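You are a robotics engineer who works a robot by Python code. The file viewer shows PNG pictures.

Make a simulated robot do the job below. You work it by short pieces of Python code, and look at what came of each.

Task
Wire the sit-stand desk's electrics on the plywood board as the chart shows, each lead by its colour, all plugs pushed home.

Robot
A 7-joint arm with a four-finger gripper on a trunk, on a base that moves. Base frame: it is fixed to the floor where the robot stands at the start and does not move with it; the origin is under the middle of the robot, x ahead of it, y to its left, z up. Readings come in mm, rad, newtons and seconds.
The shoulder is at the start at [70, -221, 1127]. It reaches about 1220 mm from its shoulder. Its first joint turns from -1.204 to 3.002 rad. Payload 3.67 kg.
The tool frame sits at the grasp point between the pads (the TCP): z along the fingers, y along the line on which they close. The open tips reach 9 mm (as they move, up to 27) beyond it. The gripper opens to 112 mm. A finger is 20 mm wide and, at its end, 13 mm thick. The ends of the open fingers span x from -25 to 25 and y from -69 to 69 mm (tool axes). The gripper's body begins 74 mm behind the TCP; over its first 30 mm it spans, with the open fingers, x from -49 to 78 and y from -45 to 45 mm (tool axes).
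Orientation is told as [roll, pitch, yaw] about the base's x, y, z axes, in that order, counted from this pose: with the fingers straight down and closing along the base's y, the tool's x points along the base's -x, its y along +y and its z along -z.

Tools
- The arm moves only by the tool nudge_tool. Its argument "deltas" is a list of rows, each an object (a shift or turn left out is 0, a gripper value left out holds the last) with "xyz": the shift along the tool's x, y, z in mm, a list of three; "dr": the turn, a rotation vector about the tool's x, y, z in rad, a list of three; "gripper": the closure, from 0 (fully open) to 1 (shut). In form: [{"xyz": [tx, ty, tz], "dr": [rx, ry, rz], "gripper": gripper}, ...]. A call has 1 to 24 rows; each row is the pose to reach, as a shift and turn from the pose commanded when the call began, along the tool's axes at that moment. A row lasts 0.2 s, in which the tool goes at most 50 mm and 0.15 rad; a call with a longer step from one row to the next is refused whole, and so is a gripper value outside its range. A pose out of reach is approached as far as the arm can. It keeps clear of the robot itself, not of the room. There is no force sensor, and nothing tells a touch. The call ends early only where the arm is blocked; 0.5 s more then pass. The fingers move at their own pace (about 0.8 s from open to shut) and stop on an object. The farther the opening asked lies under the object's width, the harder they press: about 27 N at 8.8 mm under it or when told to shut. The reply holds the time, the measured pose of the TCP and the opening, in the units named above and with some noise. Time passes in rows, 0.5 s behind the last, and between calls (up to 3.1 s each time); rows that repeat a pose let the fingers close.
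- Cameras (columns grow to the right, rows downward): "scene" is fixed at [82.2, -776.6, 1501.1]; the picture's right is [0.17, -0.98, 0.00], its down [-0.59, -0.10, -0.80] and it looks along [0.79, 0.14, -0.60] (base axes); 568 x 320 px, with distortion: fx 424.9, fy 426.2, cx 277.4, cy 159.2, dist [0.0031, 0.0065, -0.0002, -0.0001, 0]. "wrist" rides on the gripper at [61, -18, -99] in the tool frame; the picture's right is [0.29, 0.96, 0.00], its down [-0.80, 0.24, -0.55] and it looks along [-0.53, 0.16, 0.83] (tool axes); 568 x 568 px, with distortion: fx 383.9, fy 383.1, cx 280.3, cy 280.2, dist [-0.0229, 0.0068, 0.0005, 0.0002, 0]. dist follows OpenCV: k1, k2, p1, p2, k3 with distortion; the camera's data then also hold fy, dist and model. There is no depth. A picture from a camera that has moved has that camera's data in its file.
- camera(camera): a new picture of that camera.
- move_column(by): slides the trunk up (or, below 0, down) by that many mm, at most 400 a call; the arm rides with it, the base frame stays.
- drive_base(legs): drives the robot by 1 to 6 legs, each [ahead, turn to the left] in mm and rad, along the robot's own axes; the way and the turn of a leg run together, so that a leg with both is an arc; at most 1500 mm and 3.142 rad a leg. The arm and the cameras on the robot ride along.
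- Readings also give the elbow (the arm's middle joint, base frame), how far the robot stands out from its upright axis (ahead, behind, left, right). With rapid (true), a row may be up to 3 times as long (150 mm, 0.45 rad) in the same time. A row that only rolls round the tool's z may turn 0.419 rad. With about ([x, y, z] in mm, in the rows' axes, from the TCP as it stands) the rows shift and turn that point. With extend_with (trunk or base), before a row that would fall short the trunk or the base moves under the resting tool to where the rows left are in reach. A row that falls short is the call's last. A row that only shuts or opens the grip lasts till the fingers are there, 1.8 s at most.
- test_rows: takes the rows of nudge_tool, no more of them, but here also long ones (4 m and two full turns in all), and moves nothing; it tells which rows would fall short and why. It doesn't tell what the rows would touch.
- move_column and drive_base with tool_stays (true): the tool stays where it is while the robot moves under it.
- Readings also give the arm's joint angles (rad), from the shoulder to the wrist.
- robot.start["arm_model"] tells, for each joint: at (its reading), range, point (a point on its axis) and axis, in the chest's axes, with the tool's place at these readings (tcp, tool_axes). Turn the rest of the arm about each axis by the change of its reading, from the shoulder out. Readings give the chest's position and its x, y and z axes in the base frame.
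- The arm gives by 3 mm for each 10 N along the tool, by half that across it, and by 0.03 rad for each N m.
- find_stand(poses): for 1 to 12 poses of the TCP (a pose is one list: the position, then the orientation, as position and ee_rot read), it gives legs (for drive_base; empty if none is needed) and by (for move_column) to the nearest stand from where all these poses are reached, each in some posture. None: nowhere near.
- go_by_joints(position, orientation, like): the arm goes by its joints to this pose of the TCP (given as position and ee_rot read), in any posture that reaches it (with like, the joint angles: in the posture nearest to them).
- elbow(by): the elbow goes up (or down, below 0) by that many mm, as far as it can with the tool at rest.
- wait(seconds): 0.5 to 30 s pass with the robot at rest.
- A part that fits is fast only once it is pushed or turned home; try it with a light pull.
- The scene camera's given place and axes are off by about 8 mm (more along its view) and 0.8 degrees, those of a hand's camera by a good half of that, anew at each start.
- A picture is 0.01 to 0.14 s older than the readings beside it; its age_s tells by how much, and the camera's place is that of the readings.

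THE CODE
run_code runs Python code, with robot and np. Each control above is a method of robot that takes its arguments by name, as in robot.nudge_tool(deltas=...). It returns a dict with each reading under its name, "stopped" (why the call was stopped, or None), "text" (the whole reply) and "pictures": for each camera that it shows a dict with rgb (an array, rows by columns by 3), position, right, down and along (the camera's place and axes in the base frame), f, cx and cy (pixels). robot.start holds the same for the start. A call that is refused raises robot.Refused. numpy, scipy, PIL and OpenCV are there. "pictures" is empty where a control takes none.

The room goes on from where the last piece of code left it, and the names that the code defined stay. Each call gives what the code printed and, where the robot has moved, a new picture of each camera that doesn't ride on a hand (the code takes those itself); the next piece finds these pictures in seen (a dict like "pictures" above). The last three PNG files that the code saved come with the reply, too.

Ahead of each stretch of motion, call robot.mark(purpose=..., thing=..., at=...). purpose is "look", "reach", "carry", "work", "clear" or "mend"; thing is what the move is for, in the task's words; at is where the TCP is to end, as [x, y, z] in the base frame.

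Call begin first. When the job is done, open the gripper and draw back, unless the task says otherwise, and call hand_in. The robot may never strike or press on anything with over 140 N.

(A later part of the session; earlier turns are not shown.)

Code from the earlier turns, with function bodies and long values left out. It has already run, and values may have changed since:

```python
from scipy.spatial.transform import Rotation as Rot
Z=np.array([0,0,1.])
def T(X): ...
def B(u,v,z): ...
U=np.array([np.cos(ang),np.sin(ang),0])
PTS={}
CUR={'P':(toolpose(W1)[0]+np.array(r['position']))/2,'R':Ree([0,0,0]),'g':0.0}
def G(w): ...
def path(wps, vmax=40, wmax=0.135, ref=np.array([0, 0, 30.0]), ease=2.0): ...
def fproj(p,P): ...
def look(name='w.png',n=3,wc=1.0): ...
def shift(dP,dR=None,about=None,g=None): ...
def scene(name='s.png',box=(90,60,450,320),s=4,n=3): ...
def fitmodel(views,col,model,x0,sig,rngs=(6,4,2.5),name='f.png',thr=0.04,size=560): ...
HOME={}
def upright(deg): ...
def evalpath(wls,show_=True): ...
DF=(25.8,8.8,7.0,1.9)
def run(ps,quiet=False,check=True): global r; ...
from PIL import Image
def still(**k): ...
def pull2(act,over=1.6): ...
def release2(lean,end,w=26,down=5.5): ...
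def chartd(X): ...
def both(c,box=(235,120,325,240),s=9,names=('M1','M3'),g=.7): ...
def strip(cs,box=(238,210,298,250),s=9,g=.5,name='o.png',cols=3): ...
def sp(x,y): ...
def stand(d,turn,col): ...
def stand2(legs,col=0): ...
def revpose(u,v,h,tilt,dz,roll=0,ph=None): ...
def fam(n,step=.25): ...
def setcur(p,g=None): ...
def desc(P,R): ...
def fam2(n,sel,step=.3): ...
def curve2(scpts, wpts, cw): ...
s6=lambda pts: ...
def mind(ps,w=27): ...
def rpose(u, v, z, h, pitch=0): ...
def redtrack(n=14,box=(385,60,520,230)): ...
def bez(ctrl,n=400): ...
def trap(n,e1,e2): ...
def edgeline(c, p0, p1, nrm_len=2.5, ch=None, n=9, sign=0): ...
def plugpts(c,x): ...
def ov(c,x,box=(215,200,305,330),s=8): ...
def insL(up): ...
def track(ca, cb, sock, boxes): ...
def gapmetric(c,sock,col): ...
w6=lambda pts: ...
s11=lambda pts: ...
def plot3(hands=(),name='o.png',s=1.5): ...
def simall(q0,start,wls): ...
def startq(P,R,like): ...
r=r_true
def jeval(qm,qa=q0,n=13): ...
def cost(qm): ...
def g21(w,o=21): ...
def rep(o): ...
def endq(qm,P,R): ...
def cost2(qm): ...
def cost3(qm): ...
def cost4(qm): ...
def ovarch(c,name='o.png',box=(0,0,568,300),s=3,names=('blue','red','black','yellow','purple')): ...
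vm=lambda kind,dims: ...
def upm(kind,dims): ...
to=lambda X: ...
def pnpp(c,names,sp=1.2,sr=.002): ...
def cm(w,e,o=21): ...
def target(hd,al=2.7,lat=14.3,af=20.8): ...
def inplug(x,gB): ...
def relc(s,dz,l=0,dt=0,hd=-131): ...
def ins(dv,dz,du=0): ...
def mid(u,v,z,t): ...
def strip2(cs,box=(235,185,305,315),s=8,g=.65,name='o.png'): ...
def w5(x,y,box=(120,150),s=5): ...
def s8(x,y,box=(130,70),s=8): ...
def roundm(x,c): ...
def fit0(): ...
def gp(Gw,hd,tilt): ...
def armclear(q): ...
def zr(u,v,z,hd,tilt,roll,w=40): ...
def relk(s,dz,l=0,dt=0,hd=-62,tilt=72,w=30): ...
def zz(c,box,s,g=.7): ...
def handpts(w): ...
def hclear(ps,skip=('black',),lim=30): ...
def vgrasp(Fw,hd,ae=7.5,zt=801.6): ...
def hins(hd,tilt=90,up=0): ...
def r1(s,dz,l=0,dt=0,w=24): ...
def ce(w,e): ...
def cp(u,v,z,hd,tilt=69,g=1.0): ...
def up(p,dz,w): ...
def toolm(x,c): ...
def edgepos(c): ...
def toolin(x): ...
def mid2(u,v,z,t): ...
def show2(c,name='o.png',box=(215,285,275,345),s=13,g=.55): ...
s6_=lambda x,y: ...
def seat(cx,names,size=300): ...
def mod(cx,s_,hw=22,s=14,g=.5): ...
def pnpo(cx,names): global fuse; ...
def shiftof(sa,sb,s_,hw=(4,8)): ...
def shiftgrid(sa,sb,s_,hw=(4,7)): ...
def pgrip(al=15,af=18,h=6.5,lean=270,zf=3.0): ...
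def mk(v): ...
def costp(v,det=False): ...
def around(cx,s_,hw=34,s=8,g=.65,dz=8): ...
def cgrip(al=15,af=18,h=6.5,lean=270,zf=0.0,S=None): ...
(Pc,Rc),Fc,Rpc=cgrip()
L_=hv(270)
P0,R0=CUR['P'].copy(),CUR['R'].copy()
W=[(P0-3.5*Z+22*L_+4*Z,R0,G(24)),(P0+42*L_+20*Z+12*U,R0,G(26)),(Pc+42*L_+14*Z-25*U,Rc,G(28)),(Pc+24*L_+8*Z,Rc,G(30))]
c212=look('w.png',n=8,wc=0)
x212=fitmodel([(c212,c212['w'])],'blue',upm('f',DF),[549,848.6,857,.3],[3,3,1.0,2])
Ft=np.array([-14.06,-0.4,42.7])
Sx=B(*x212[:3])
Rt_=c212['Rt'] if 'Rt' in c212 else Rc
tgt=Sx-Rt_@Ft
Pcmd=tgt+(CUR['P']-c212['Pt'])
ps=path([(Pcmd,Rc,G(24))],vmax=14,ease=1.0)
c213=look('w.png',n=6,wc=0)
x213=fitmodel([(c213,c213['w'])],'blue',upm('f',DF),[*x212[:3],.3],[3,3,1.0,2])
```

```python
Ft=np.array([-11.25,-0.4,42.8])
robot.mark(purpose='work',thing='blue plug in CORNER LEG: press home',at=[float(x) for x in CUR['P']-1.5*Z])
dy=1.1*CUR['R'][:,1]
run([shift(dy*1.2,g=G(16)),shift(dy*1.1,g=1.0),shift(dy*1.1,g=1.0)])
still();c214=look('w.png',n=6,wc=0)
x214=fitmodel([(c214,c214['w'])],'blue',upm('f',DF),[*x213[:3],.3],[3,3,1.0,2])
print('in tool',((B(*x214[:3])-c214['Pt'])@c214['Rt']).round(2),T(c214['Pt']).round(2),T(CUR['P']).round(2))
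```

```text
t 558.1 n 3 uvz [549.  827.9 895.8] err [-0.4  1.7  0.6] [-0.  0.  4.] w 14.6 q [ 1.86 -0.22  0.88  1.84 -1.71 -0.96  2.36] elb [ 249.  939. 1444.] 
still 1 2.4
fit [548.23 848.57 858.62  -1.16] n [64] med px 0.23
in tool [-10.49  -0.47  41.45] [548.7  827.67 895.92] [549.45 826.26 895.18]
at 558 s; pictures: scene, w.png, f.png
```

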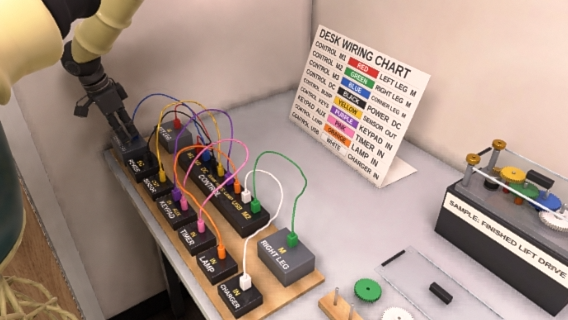

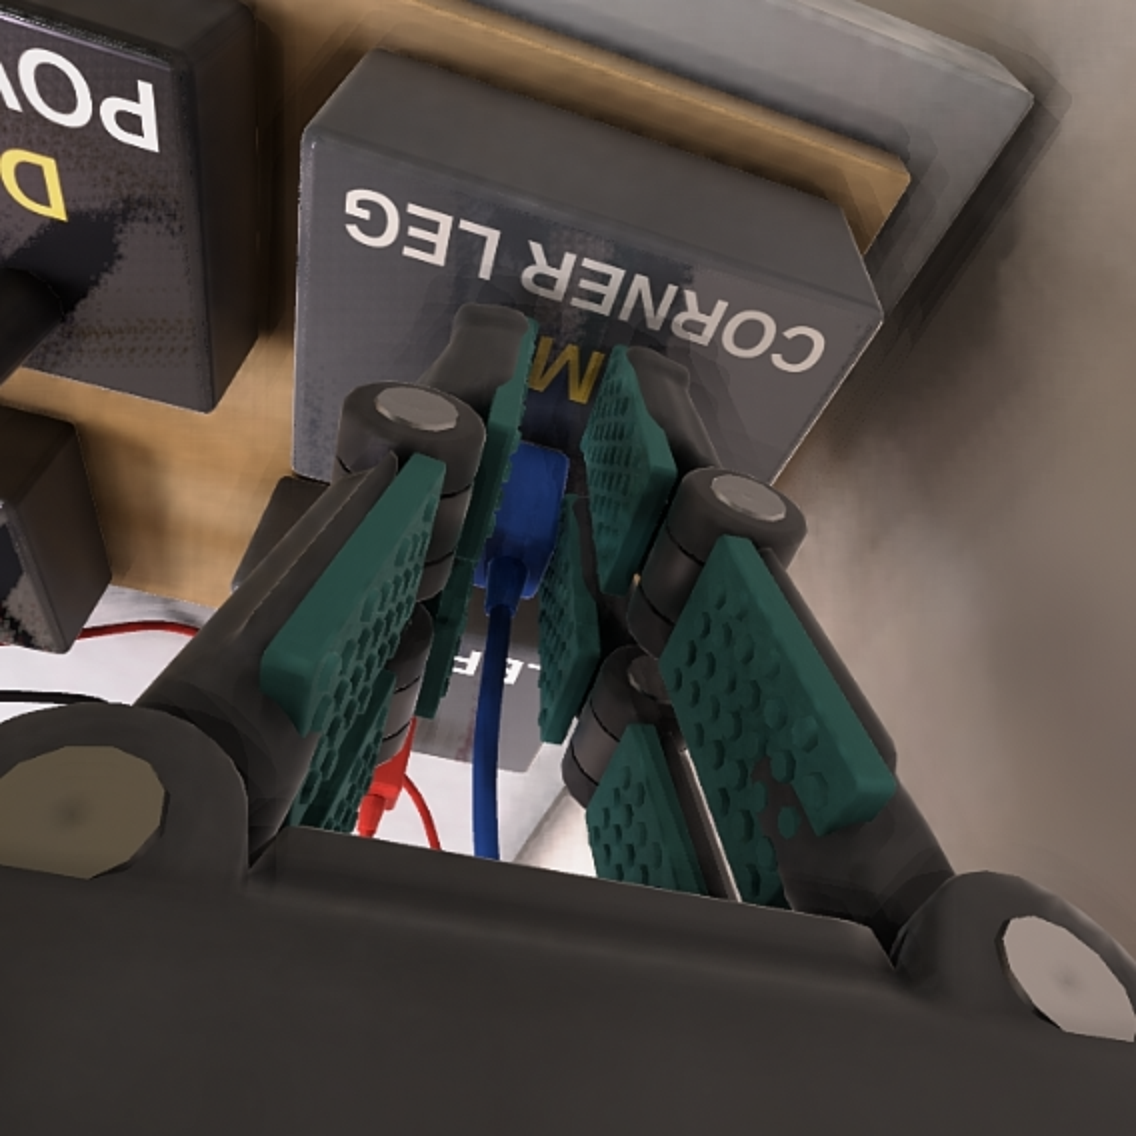

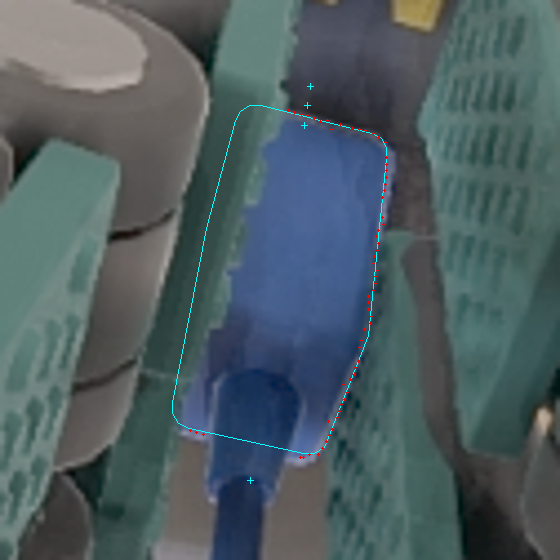

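```python
zb=r['position'][2];HOME.update(z=CUR['P'][2],tilt=.85,lat=np.zeros(3))
run([shift(-3*Z,upright(.25),Ft),shift(-6.5*Z,upright(.55),Ft),shift(-10*Z,upright(.85),Ft)])
still();c215=look('w.png',n=6,wc=0)
print(T(c215['Pt']).round(2),T(CUR['P']).round(2))
Image.fromarray(np.hstack([zz(c,(220,160,320,320),6,.6) for c in (c213,c214,c215)])).save('a.png')
```

```text
t 559.0 n 3 uvz [548.2 826.7 893.4] err [-1.2 -0.1  7.9] [-22.  -0.  -1.] w 14.0 q [ 1.84 -0.22  0.88  1.84 -1.72 -0.97  2.37] elb [ 249.  939. 1441.] 
still 1 4.8
[549.14 827.01 893.63] [549.45 826.83 885.5 ]
at 559 s; pictures: scene, w.png, a.png
```

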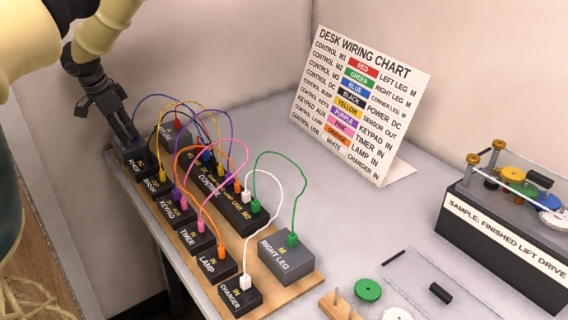

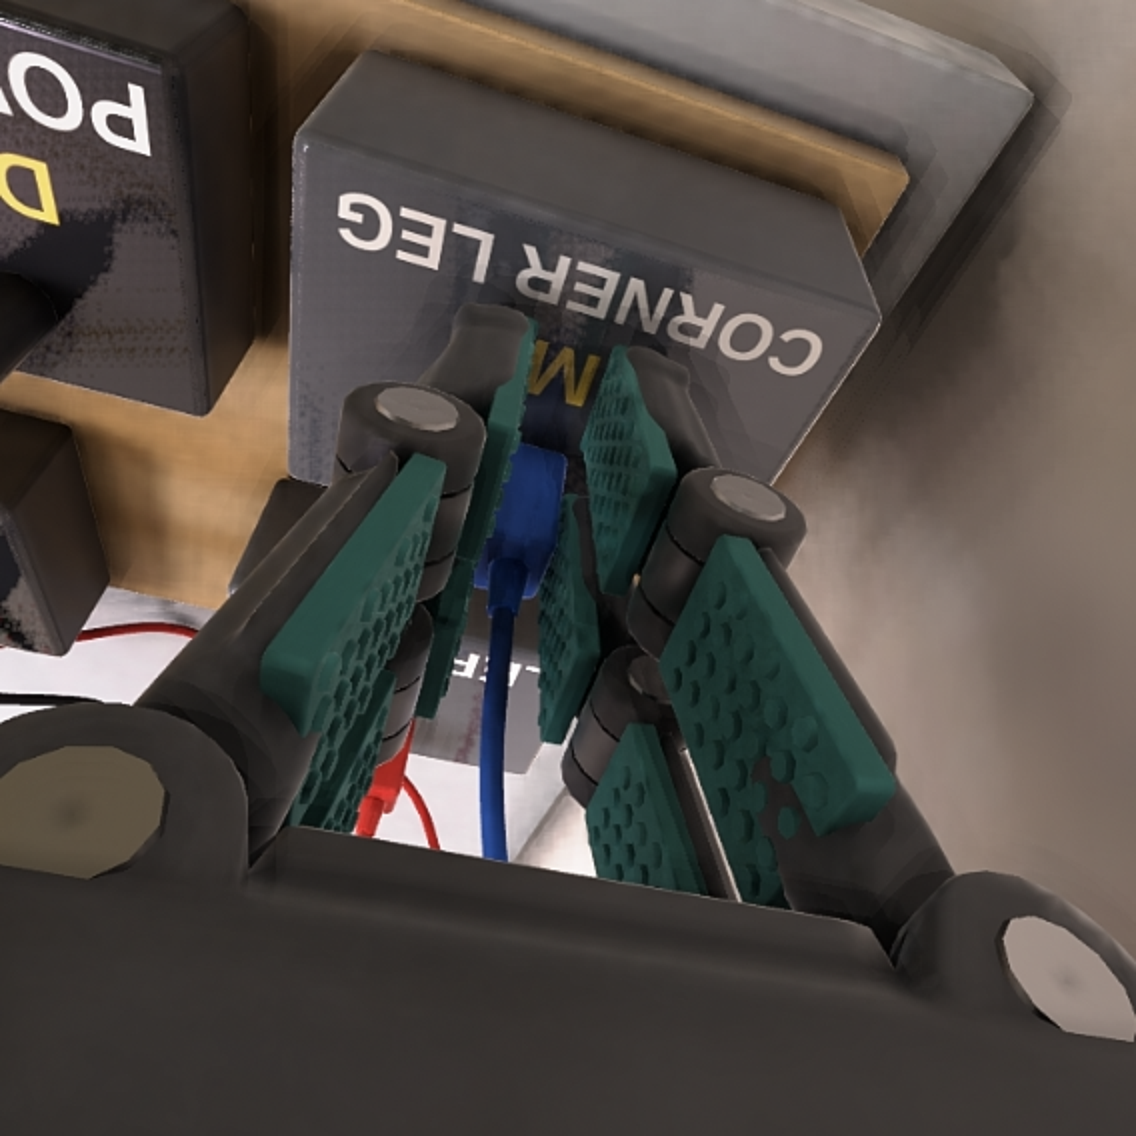

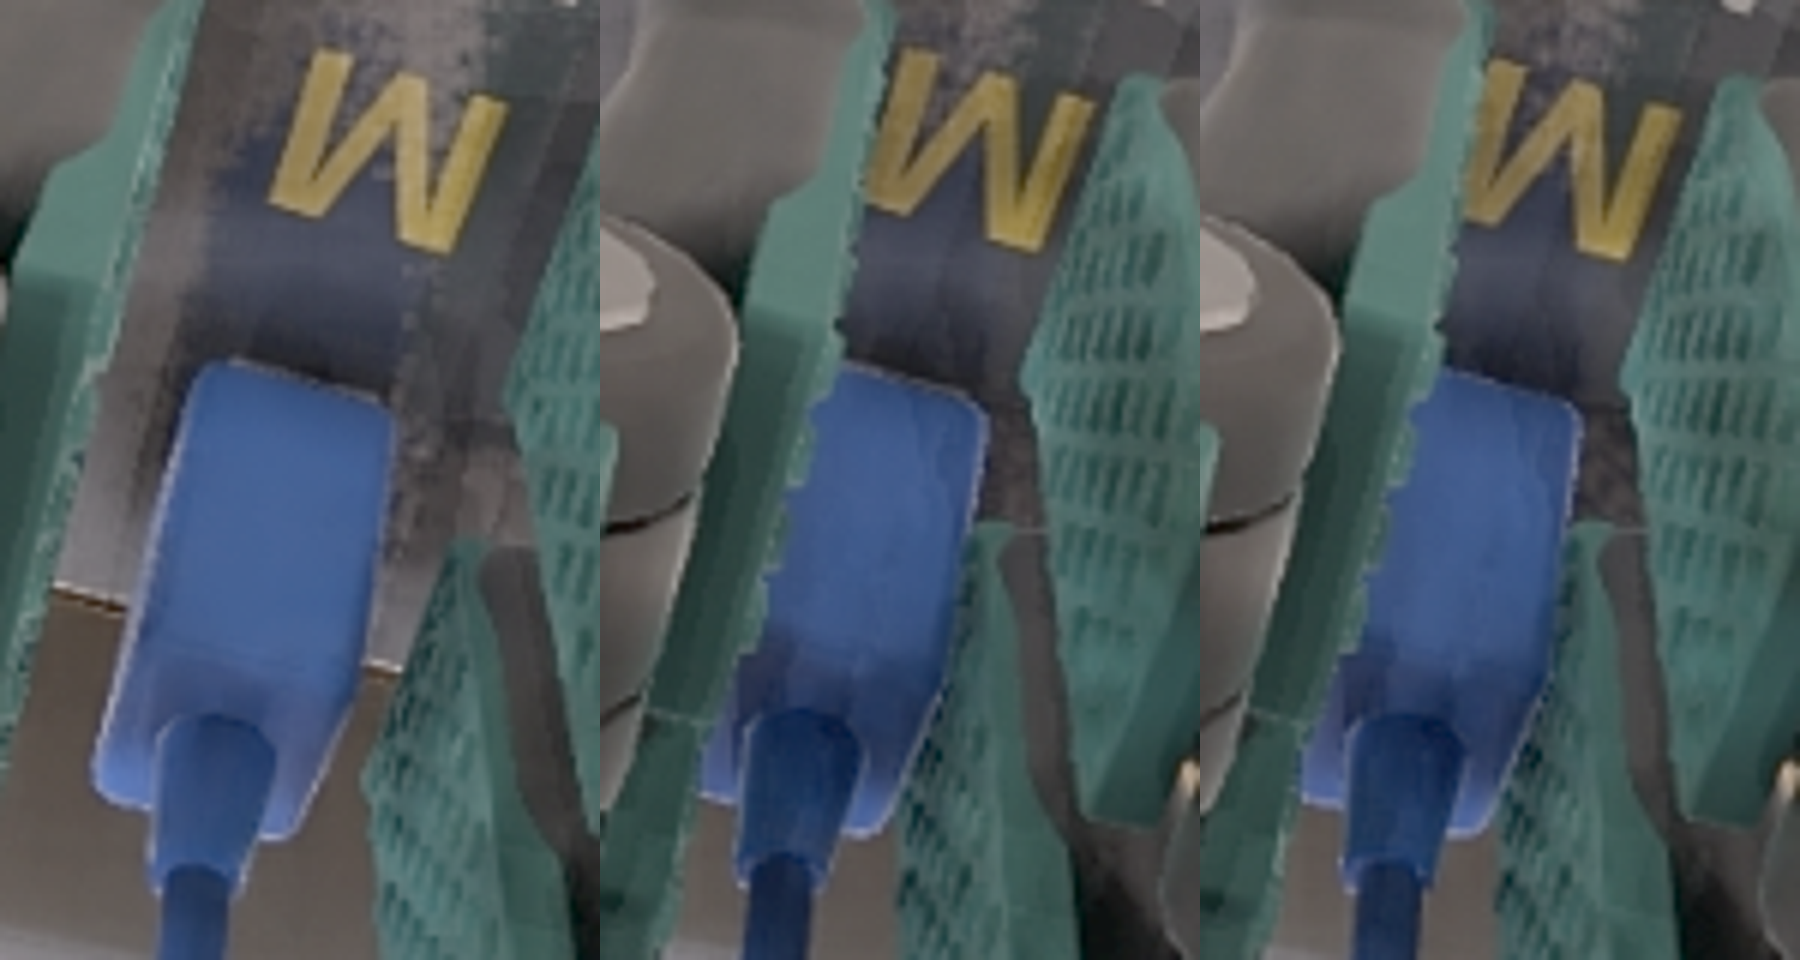

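```python
robot.mark(purpose='work',thing='blue plug in CORNER LEG: light pull',at=[float(x) for x in np.array(r['position'])+1*Z])
pull2(893.55,3.3)
still();c216=look('w.png',n=6,wc=0)
print(T(c216['Pt']).round(2),T(CUR['P']).round(2))
Image.fromarray(np.hstack([zz(c,(220,160,320,320),6,.6) for c in (c214,c215,c216)])).save('a.png')
```

```text
t 559.7 n 2 uvz [548.3 826.9 893.6] err [-1.1  0.7 -2.9] [-0. -1.  0.] w 14.0 q [ 1.85 -0.22  0.88  1.84 -1.71 -0.96  2.36] elb [ 249.  939. 1442.] 
still 0 3.4
[549.4  826.42 894.  ] [549.45 826.26 896.53]
at 560 s; pictures: scene, w.png, a.png
```

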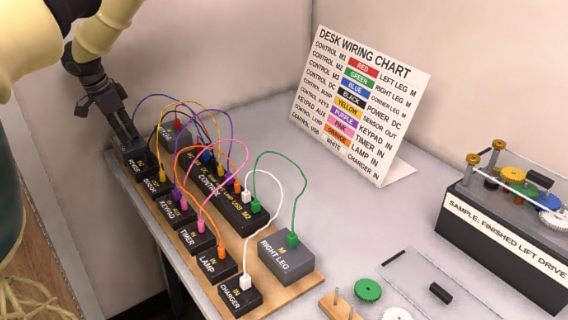

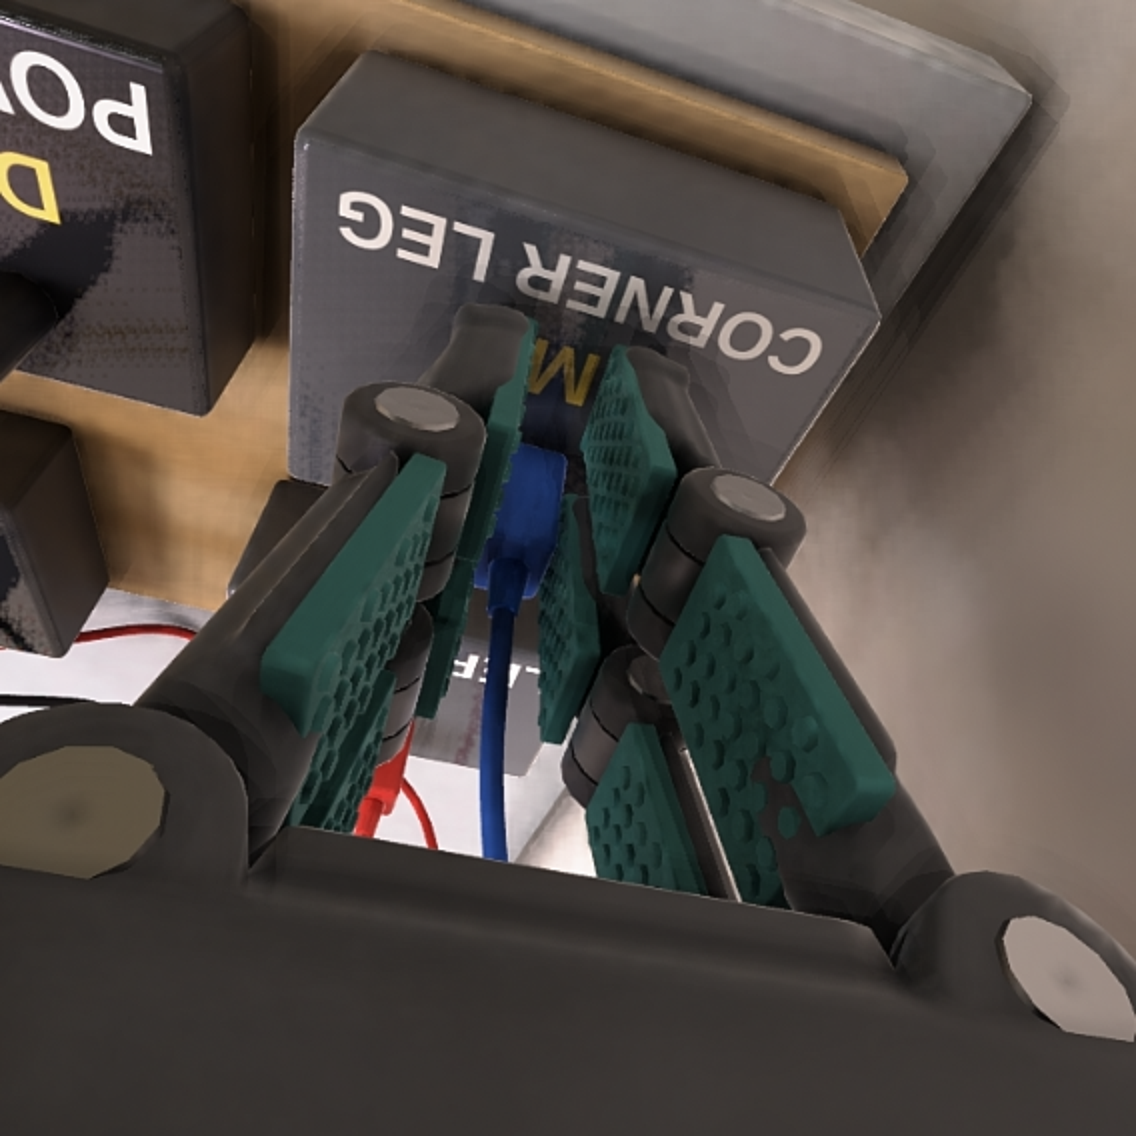

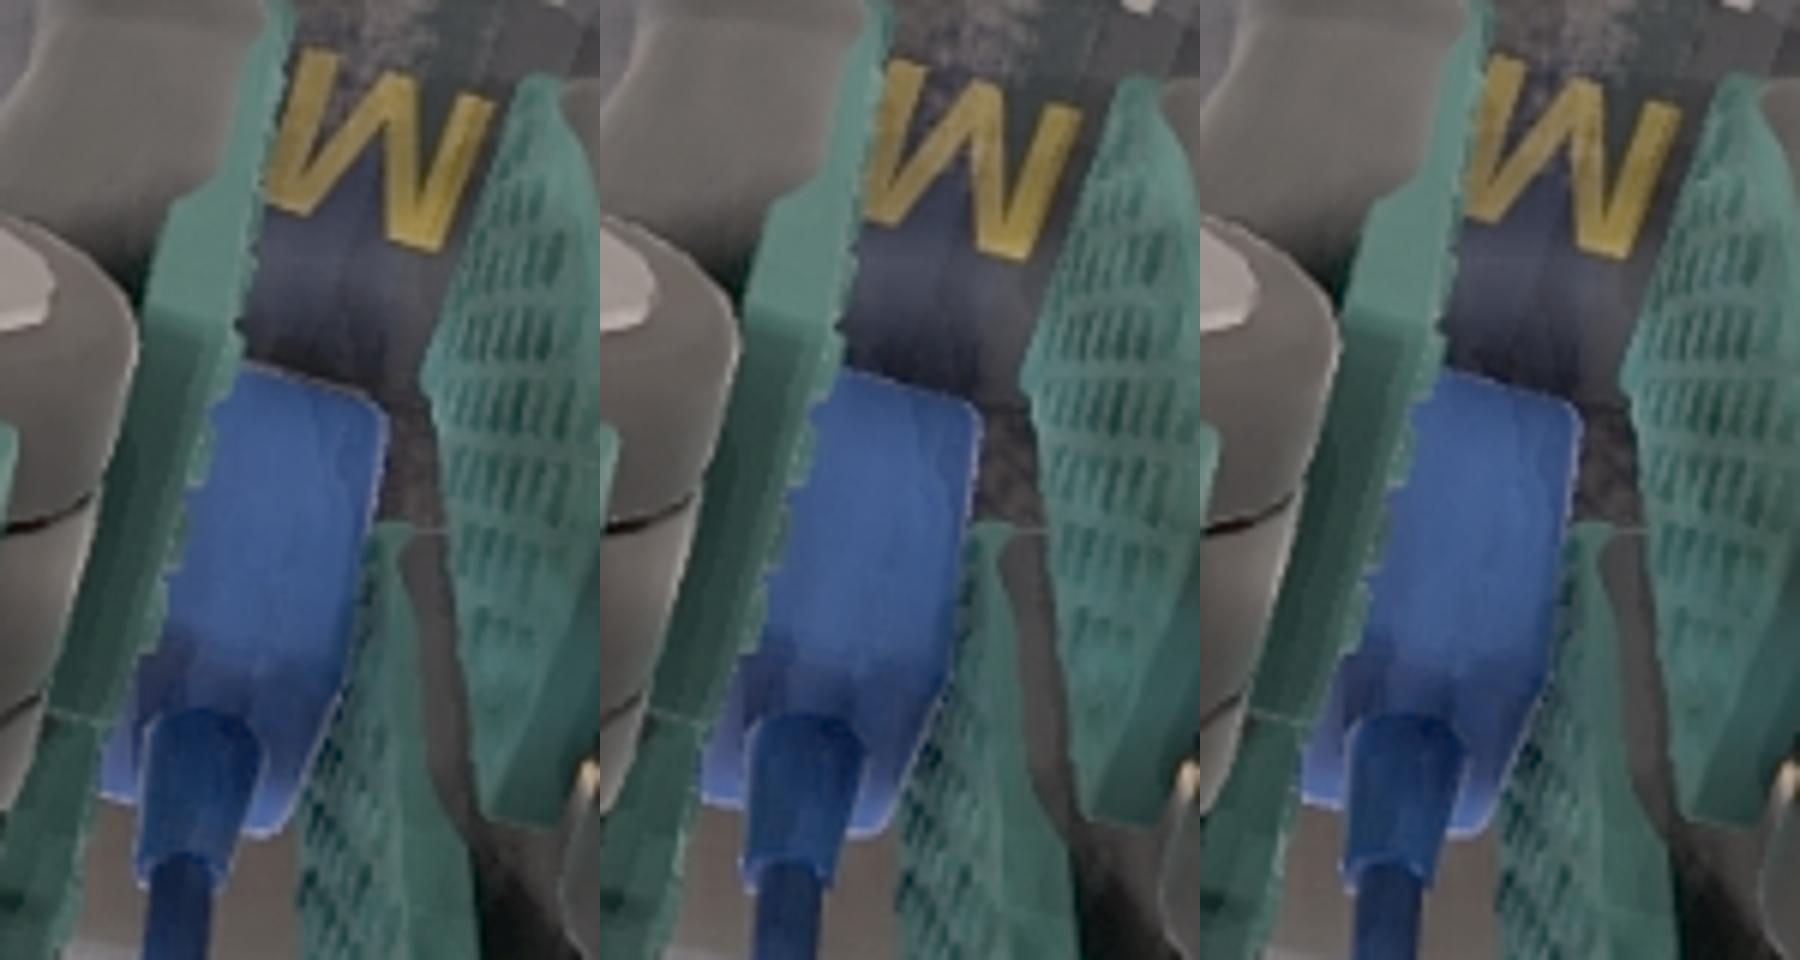

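```python
P1=CUR['P']-2.9*Z-0.7*U;R1=CUR['R'].copy()
robot.mark(purpose='clear',thing='blue plug in CORNER LEG',at=[float(x) for x in (P1+27*L_+9*Z)])
rel=[(P1,R1,1.0),(P1,R1,G(28))]
sv=dict(CUR);setcur(rel[-1],G(28))
ps=path([(P1+14*L_+3*Z,R1,G(30)),(P1+27*L_+9*Z,R1,G(30))],vmax=16,ease=1.0);CUR.update(sv)
hclear(ps,skip=(),lim=30)
run(rel+ps)
still();c217=look('w.png',n=8,wc=0)
x217=fitmodel([(c217,c217['w'])],'blue',upm('f',DF),[549,848.6,856,.3],[3,3,1.0,2])
Image.fromarray(np.hstack([around(c212,'CORNER',hw=40,s=8,dz=10),around(c217,'CORNER',hw=40,s=8,dz=10),around(c217,'LLEG',hw=40,s=8,dz=10)])).save('a.png')
```

```text
{'corner': (5.3, 0, [25, -14, 27]), 'wallL': (29.5, 0, [-5, 48, -225]), 'pCORNER': (7.2, 0, [-25, 14, 27]), 'blue': (12.6, 0, [-25, 14, 10])}
t 561.7 n 5 uvz [548.2 799.2 902.1] err [-0.6 -0.  -0.5] [-1. -1.  0.] w 29.9 q [ 1.87 -0.24  0.91  1.88 -1.71 -0.98  2.41] elb [ 258.  930. 1448.] 
still 1 2.2
fit [549.27 848.62 857.44   0.21] n [108] med px 0.23
at 562 s; pictures: scene, w.png, f.png, a.png
```

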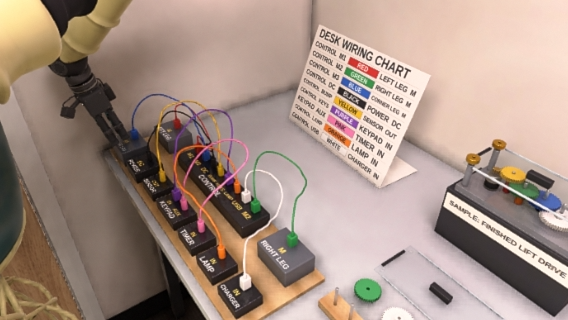

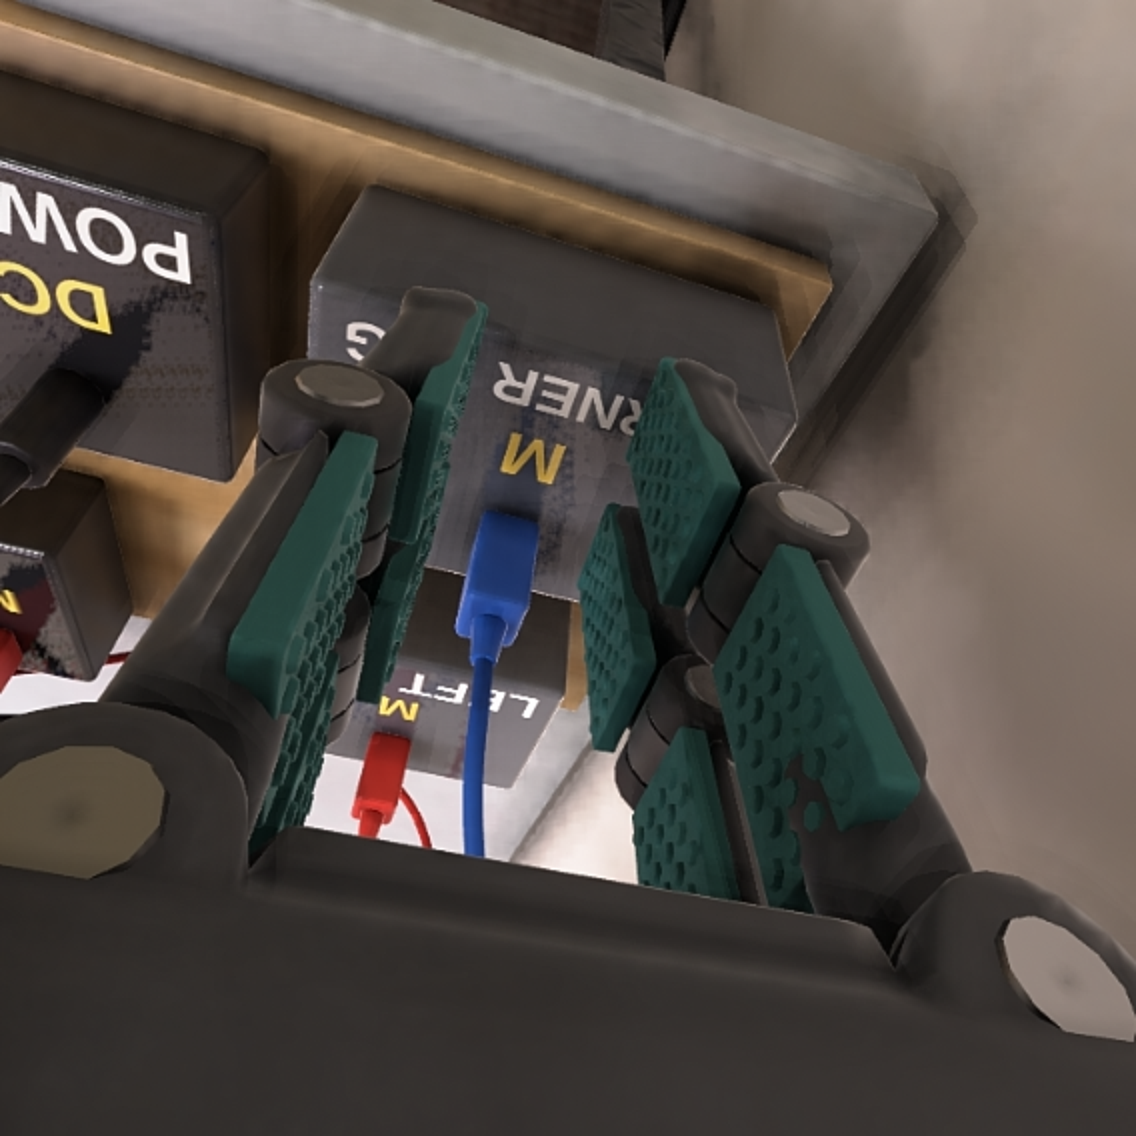

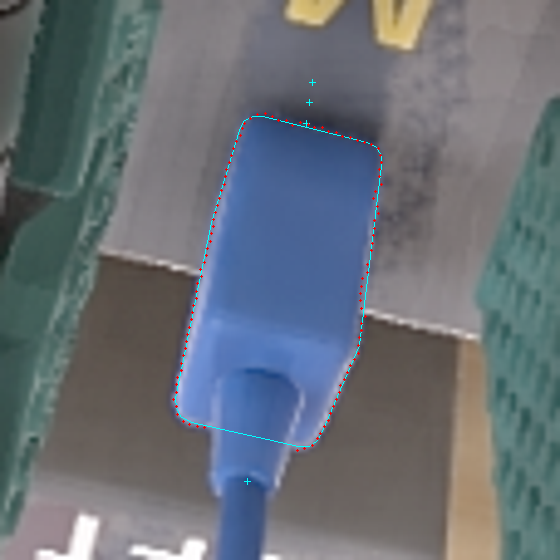

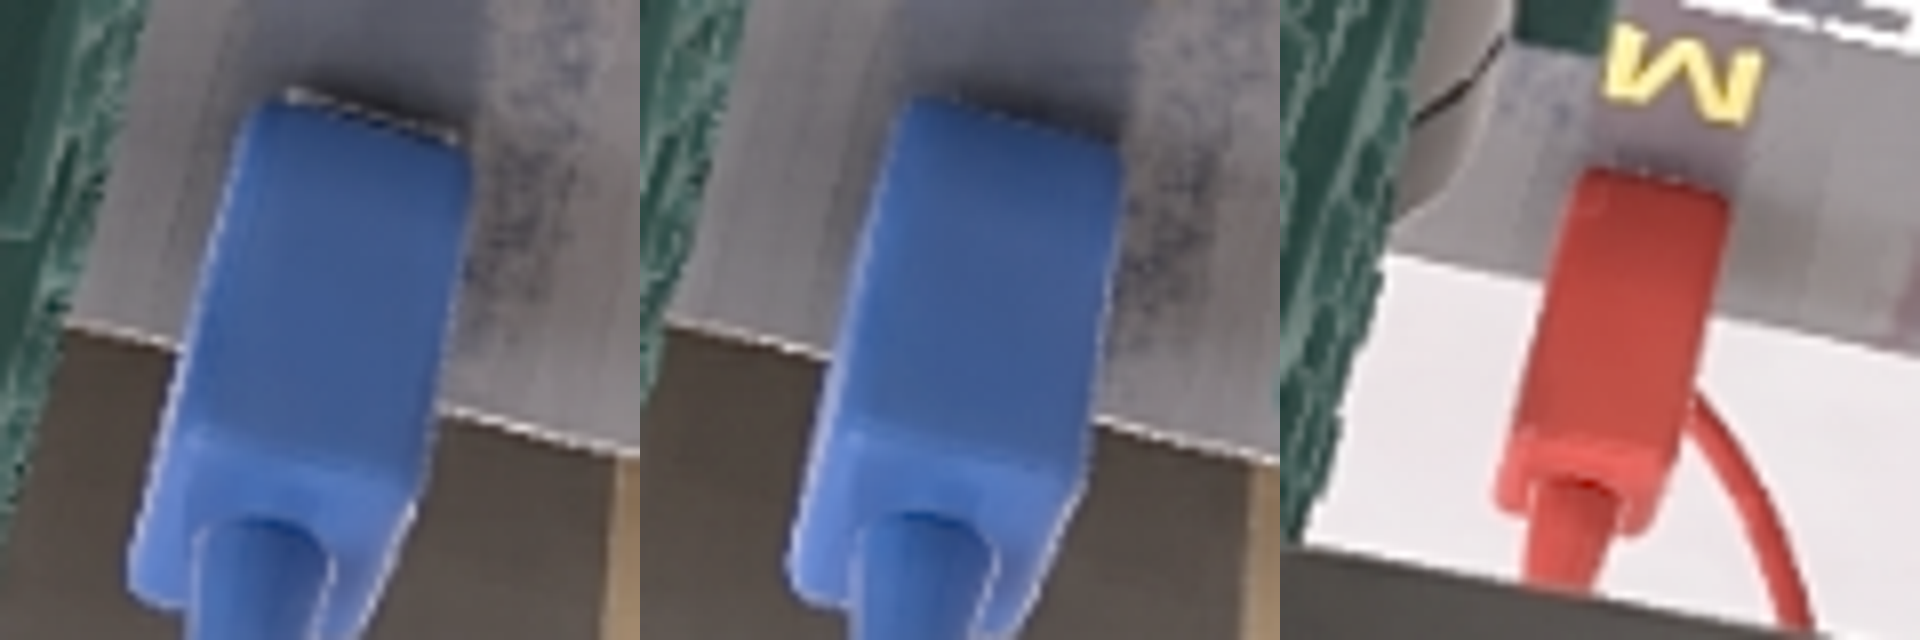

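```python
def rolled(u,v,z,hd,tilt,roll,w): return zr(u,v,z,hd,tilt,roll,w)
print(T(CUR['R'][:,0]).round(2),T(CUR['R'][:,2]).round(2))
for hd,roll in [(90,0),(270,0),(90,180),(270,180)]:
    R_=zr(500,750,1000,hd,15,roll)[1];print(hd,roll,np.degrees(Rot.from_matrix(R_.T@CUR['R']).magnitude()).round(1))
Rn=CUR['R'].copy()
def yawed(deg,R_=None): return Rot.from_rotvec(np.radians(deg)*Z).as_matrix()@(Rn if R_ is None else R_)
for tg,yw in [((510,755,1000),0),((490,760,1020),0),((480,760,1000),-20),((480,760,1000),20),((500,745,1050),-20),((500,745,1050),20)]:
    Pf=B(*tg);W=[(B(540,775,925),Rn,G(45)),(Pf,yawed(yw),0.)]
    print(tg,yw,'x',T(yawed(yw)[:,0]).round(2));ps,qs=evalpath([W]);hclear(ps,skip=(),lim=40)
```

```text
[-0.   -0.97 -0.26] [ 0.    0.26 -0.97]
90 0 180.0
270 0 30.0
90 180 0.0
270 180 180.0
(510, 755, 1000) 0 x [-0.   -0.97 -0.26]
rows 5 clear {'corner': (23.9, 0), 'wallL': (31.9, 0), 'pCORNER': (18.7, 0), 'door': (34.7, 4)}
arches {'blue': (26, 0, 'fingers')}
margins [0.95 0.16 1.53 0.44 1.15 0.96 0.53] j6min 0.99 dq 0.07 err 0.000 elbow u 222.0 258.0 zmin 1453.0 end [ 2.01 -0.17  1.04  2.07 -1.63 -1.05  2.47]
{'corner': (23.9, 0, [5, -17, 27]), 'wallL': (31.7, 0, [-5, 48, -225]), 'pCORNER': (18.7, 0, [-25, 17, 27]), 'door': (34.2, 4, [80, 0, -122]), 'blue': (28.2, 0, [-25, 17, 27])}
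(490, 760, 1020) 0 x [-0.   -0.97 -0.26]
rows 6 clear {'corner': (23.3, 0), 'wallL': (31.5, 0), 'pCORNER': (18.1, 0)}
arches {'blue': (26, 0, 'fingers')}
margins [0.92 0.16 1.51 0.4  1.15 0.96 0.53] j6min 0.99 dq 0.06 err 0.000 elbow u 199.0 258.0 zmin 1453.0 end [ 2.05 -0.12  1.05  2.12 -1.61 -1.05  2.46]
{'corner': (23.2, 0, [15, -17, 27]), 'wallL': (31.3, 0, [-5, 48, -225]), 'pCORNER': (18.1, 0, [-25, 17, 27]), 'door': (39.6, 4, [80, 0, -122]), 'blue': (27.8, 0, [-25, 17, 27])}
(480, 760, 1000) -20 x [ 0.33 -0.91 -0.26]
rows 6 clear {'corner': (23.4, 0), 'wallL': (31.3, 0), 'pCORNER': (18.0, 0), 'door': (35.9, 3)}
arches {'blue': (26, 0, 'fingers')}
margins [0.96 0.16 1.53 0.43 1.15 0.91 0.25] j6min 0.99 dq 0.11 err 0.000 elbow u 210.0 258.0 zmin 1453.0 end [ 2.01 -0.14  1.03  2.09 -1.55 -1.1   2.76]
{'corner': (23.2, 0, [15, -17, 27]), 'wallL': (31.0, 0, [-5, 48, -225]), 'pCORNER': (18.0, 0, [-25, 17, 27]), 'door': (35.4, 3, [80, -36, -122]), 'blue': (27.7, 0, [-25, 17, 27])}
(480, 760, 1000) 20 x [-0.33 -0.91 -0.26]
rows 6 clear {'corner': (23.4, 0), 'wallL': (31.3, 0), 'pCORNER': (18.0, 0)}
arches {'blue': (26, 0, 'fingers')}
margins [0.92 0.16 1.57 0.34 1.11 1.   0.55] j6min 0.95 dq 0.08 err 0.000 elbow u 192.0 258.0 zmin 1453.0 end [ 2.04 -0.11  1.    2.17 -1.75 -0.95  2.21]
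{'corner': (23.1, 0, [15, 17, 27]), 'wallL': (31.1, 0, [-5, 48, -225]), 'pCORNER': (18.0, 0, [-25, 17, 27]), 'blue': (27.6, 0, [-25, 17, 27])}
(500, 745, 1050) -20 x [ 0.33 -0.91 -0.26]
rows 7 clear {'corner': (23.2, 0), 'wallL': (31.7, 0), 'pCORNER': (17.6, 0), 'door': (18.9, 6)}
arches {'blue': (25, 0, 'fingers')}
margins [0.91 0.16 1.44 0.44 1.15 0.86 0.28] j6min 0.99 dq 0.09 err 0.000 elbow u 209.0 258.0 zmin 1453.0 end [ 2.06 -0.14  1.12  2.07 -1.46 -1.15  2.72]
{'corner': (22.8, 0, [15, -17, 27]), 'wallL': (31.5, 0, [-5, 48, -225]), 'pCORNER': (17.6, 0, [-25, 17, 27]), 'door': (18.4, 5, [80, -36, -122]), 'blue': (27.3, 0, [-25, 17, 27])}
(500, 745, 1050) 20 x [-0.33 -0.91 -0.26]
rows 7 clear {'corner': (23.1, 0), 'wallL': (31.8, 0), 'pCORNER': (17.5, 0), 'door': (33.0, 5)}
arches {'blue': (25, 0, 'fingers')}
margins [0.88 0.16 1.47 0.35 1.15 1.   0.55] j6min 0.99 dq 0.08 err 0.000 elbow u 187.0 258.0 zmin 1453.0 end [ 2.09 -0.1   1.09  2.16 -1.64 -1.    2.16]
{'corner': (22.8, 0, [15, 17, 27]), 'wallL': (31.5, 0, [-5, 48, -225]), 'pCORNER': (17.5, 0, [-25, 17, 27]), 'door': (32.5, 4, [44, 20, -225]), 'blue': (27.2, 0, [-25, 17, 27])}
at 562 s; pictures: none, as the robot has not moved
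```

```python
def camat(P,R):
    c=dict(c217);Rr=R@c217['Rt'].T
    c['position']=P+Rr@(np.array(c217['position'])-c217['Pt'])
    for k in('right','down','along'):c[k]=Rr@np.array(c217[k])
    return c
print([k for k in c217.keys()])
SOCK=['CORNER','LLEG','POWER','M1','M3','DC','BUMP','KEYS','CLAMP','USB','M2','SENSOR','KIN','AUX','TIMER','LAMP']
for tg,yw in [((455,775,950),0),((440,780,980),0),((450,775,1060),0),((450,780,1000),20)]:
    Pf=B(*tg);W=[(B(535,778,922),Rn,G(45)),(Pf,yawed(yw),0.)]
    print(tg,yw);ps,qs=evalpath([W]);hclear(ps,skip=(),lim=45)
    c=camat(Pf,yawed(yw));print({n:tuple(fproj(c,PTS[n]).round().astype(int).tolist()) for n in SOCK})
```

```text
['position', 'right', 'down', 'along', 'f', 'cx', 'cy', 'fy', 'dist', 'model', 'age_s', 'rgb', 'sd', 'Pt', 'Rt', 'raw', 'w', 'cmd']
(455, 775, 950) 0
rows 5 clear {'corner': (24.1, 0), 'wallL': (32.6, 0), 'pCORNER': (18.1, 0)}
arches {'blue': (26, 0, 'fingers')}
margins [1.   0.16 1.63 0.37 1.09 1.01 0.46] j6min 0.99 dq 0.09 err 0.000 elbow u 203.0 258.0 zmin 1453.0 end [ 1.97 -0.13  0.92  2.14 -1.77 -0.99  2.55]
{'corner': (24.0, 0, [15, -17, 27]), 'wallL': (32.3, 0, [-5, 48, -225]), 'pCORNER': (18.1, 0, [-25, 17, 27]), 'blue': (27.5, 0, [-25, 17, 27])}
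{'CORNER': (391, 272), 'LLEG': (308, 356), 'POWER': (237, 220), 'M1': (156, 314), 'M3': (107, 303), 'DC': (56, 292), 'BUMP': (3, 280), 'KEYS': (-51, 268), 'CLAMP': (-108, 256), 'USB': (-168, 243), 'M2': (-231, 229), 'SENSOR': (93, 169), 'KIN': (-60, 128), 'AUX': (-139, 107), 'TIMER': (-332, 54), 'LAMP': (-637, -32)}
(440, 780, 980) 0
rows 6 clear {'corner': (23.3, 0), 'wallL': (32.6, 0), 'pCORNER': (17.6, 0)}
arches {'blue': (26, 0, 'fingers')}
margins [0.95 0.16 1.61 0.33 1.12 1.01 0.48] j6min 0.99 dq 0.08 err 0.000 elbow u 178.0 258.0 zmin 1453.0 end [ 2.02 -0.08  0.95  2.19 -1.74 -1.    2.52]
{'corner': (23.1, 0, [15, -17, 27]), 'wallL': (32.4, 0, [-5, 48, -225]), 'pCORNER': (17.6, 0, [-25, 17, 27]), 'blue': (27.2, 0, [-25, 17, 27])}
{'CORNER': (409, 242), 'LLEG': (326, 328), 'POWER': (266, 192), 'M1': (183, 287), 'M3': (137, 276), 'DC': (89, 265), 'BUMP': (40, 254), 'KEYS': (-10, 242), 'CLAMP': (-63, 230), 'USB': (-118, 217), 'M2': (-175, 204), 'SENSOR': (135, 144), 'KIN': (-4, 104), 'AUX': (-75, 85), 'TIMER': (-243, 37), 'LAMP': (-476, -33)}
(450, 775, 1060) 0
rows 7 clear {'corner': (23.3, 0), 'wallL': (33.4, 0), 'pCORNER': (17.8, 0)}
arches {'blue': (26, 0, 'fingers')}
margins [0.85 0.16 1.5  0.31 1.15 0.96 0.54] j6min 0.99 dq 0.07 err 0.000 elbow u 147.0 257.0 zmin 1453.0 end [ 2.12 -0.02  1.07  2.2  -1.58 -1.05  2.42]
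{'corner': (23.3, 0, [15, -17, 27]), 'wallL': (33.2, 0, [-5, 48, -225]), 'pCORNER': (17.8, 0, [-25, 17, 27]), 'blue': (27.3, 0, [-25, 17, 27])}
{'CORNER': (380, 179), 'LLEG': (315, 267), 'POWER': (262, 136), 'M1': (191, 229), 'M3': (152, 219), 'DC': (111, 209), 'BUMP': (70, 198), 'KEYS': (27, 187), 'CLAMP': (-17, 176), 'USB': (-62, 165), 'M2': (-110, 153), 'SENSOR': (155, 95), 'KIN': (43, 61), 'AUX': (-13, 44), 'TIMER': (-142, 5), 'LAMP': (-300, -45)}
(450, 780, 1000) 20
rows 6 clear {'corner': (23.2, 0), 'wallL': (32.9, 0), 'pCORNER': (17.7, 0)}
arches {'blue': (26, 0, 'fingers')}
margins [0.91 0.16 1.61 0.3  1.07 1.01 0.55] j6min 0.92 dq 0.09 err 0.000 elbow u 163.0 258.0 zmin 1453.0 end [ 2.06 -0.05  0.96  2.22 -1.79 -0.92  2.21]
{'corner': (23.1, 0, [15, -17, 27]), 'wallL': (32.7, 0, [-5, 48, -225]), 'pCORNER': (17.7, 0, [-25, 17, 27]), 'blue': (27.3, 0, [-25, 17, 27])}
{'CORNER': (339, 238), 'LLEG': (241, 303), 'POWER': (225, 155), 'M1': (106, 228), 'M3': (57, 204), 'DC': (3, 177), 'BUMP': (-57, 147), 'KEYS': (-125, 114), 'CLAMP': (-203, 76), 'USB': (-297, 30), 'M2': (-418, -29), 'SENSOR': (101, 61), 'KIN': (-60, -46), 'AUX': (-160, -112), 'TIMER': (-533, -374), 'LAMP': (-2653, -1915)}
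at 562 s; pictures: none, as the robot has not moved
```

```python
Pf=B(438,778,985)
robot.mark(purpose='clear',thing='the wired board',at=[float(x) for x in Pf])
W=[(B(535,778,922),Rn,G(45)),(Pf,Rn,0.)]
ps=path(W,vmax=36);hclear(ps,skip=(),lim=45)
run(ps)
still();c218=look('w.png',n=10,wc=0);s218=scene('s.png',n=8)
```

```text
{'corner': (21.7, 0, [15, -17, 27]), 'wallL': (31.9, 0, [-5, 48, -225]), 'pCORNER': (16.5, 0, [-25, 17, 27]), 'blue': (26.3, 0, [-25, 17, 27])}
t 563.5 n 7 uvz [433.9 778.3 985.3] err [-4.1  0.3  0.3] [1. 3. 4.] w 112.2 q [ 2.02 -0.07  0.95  2.2  -1.75 -1.    2.52] elb [ 172.  948. 1536.] 
still 1 7.7
at 563 s; pictures: scene, w.png, s.png
```

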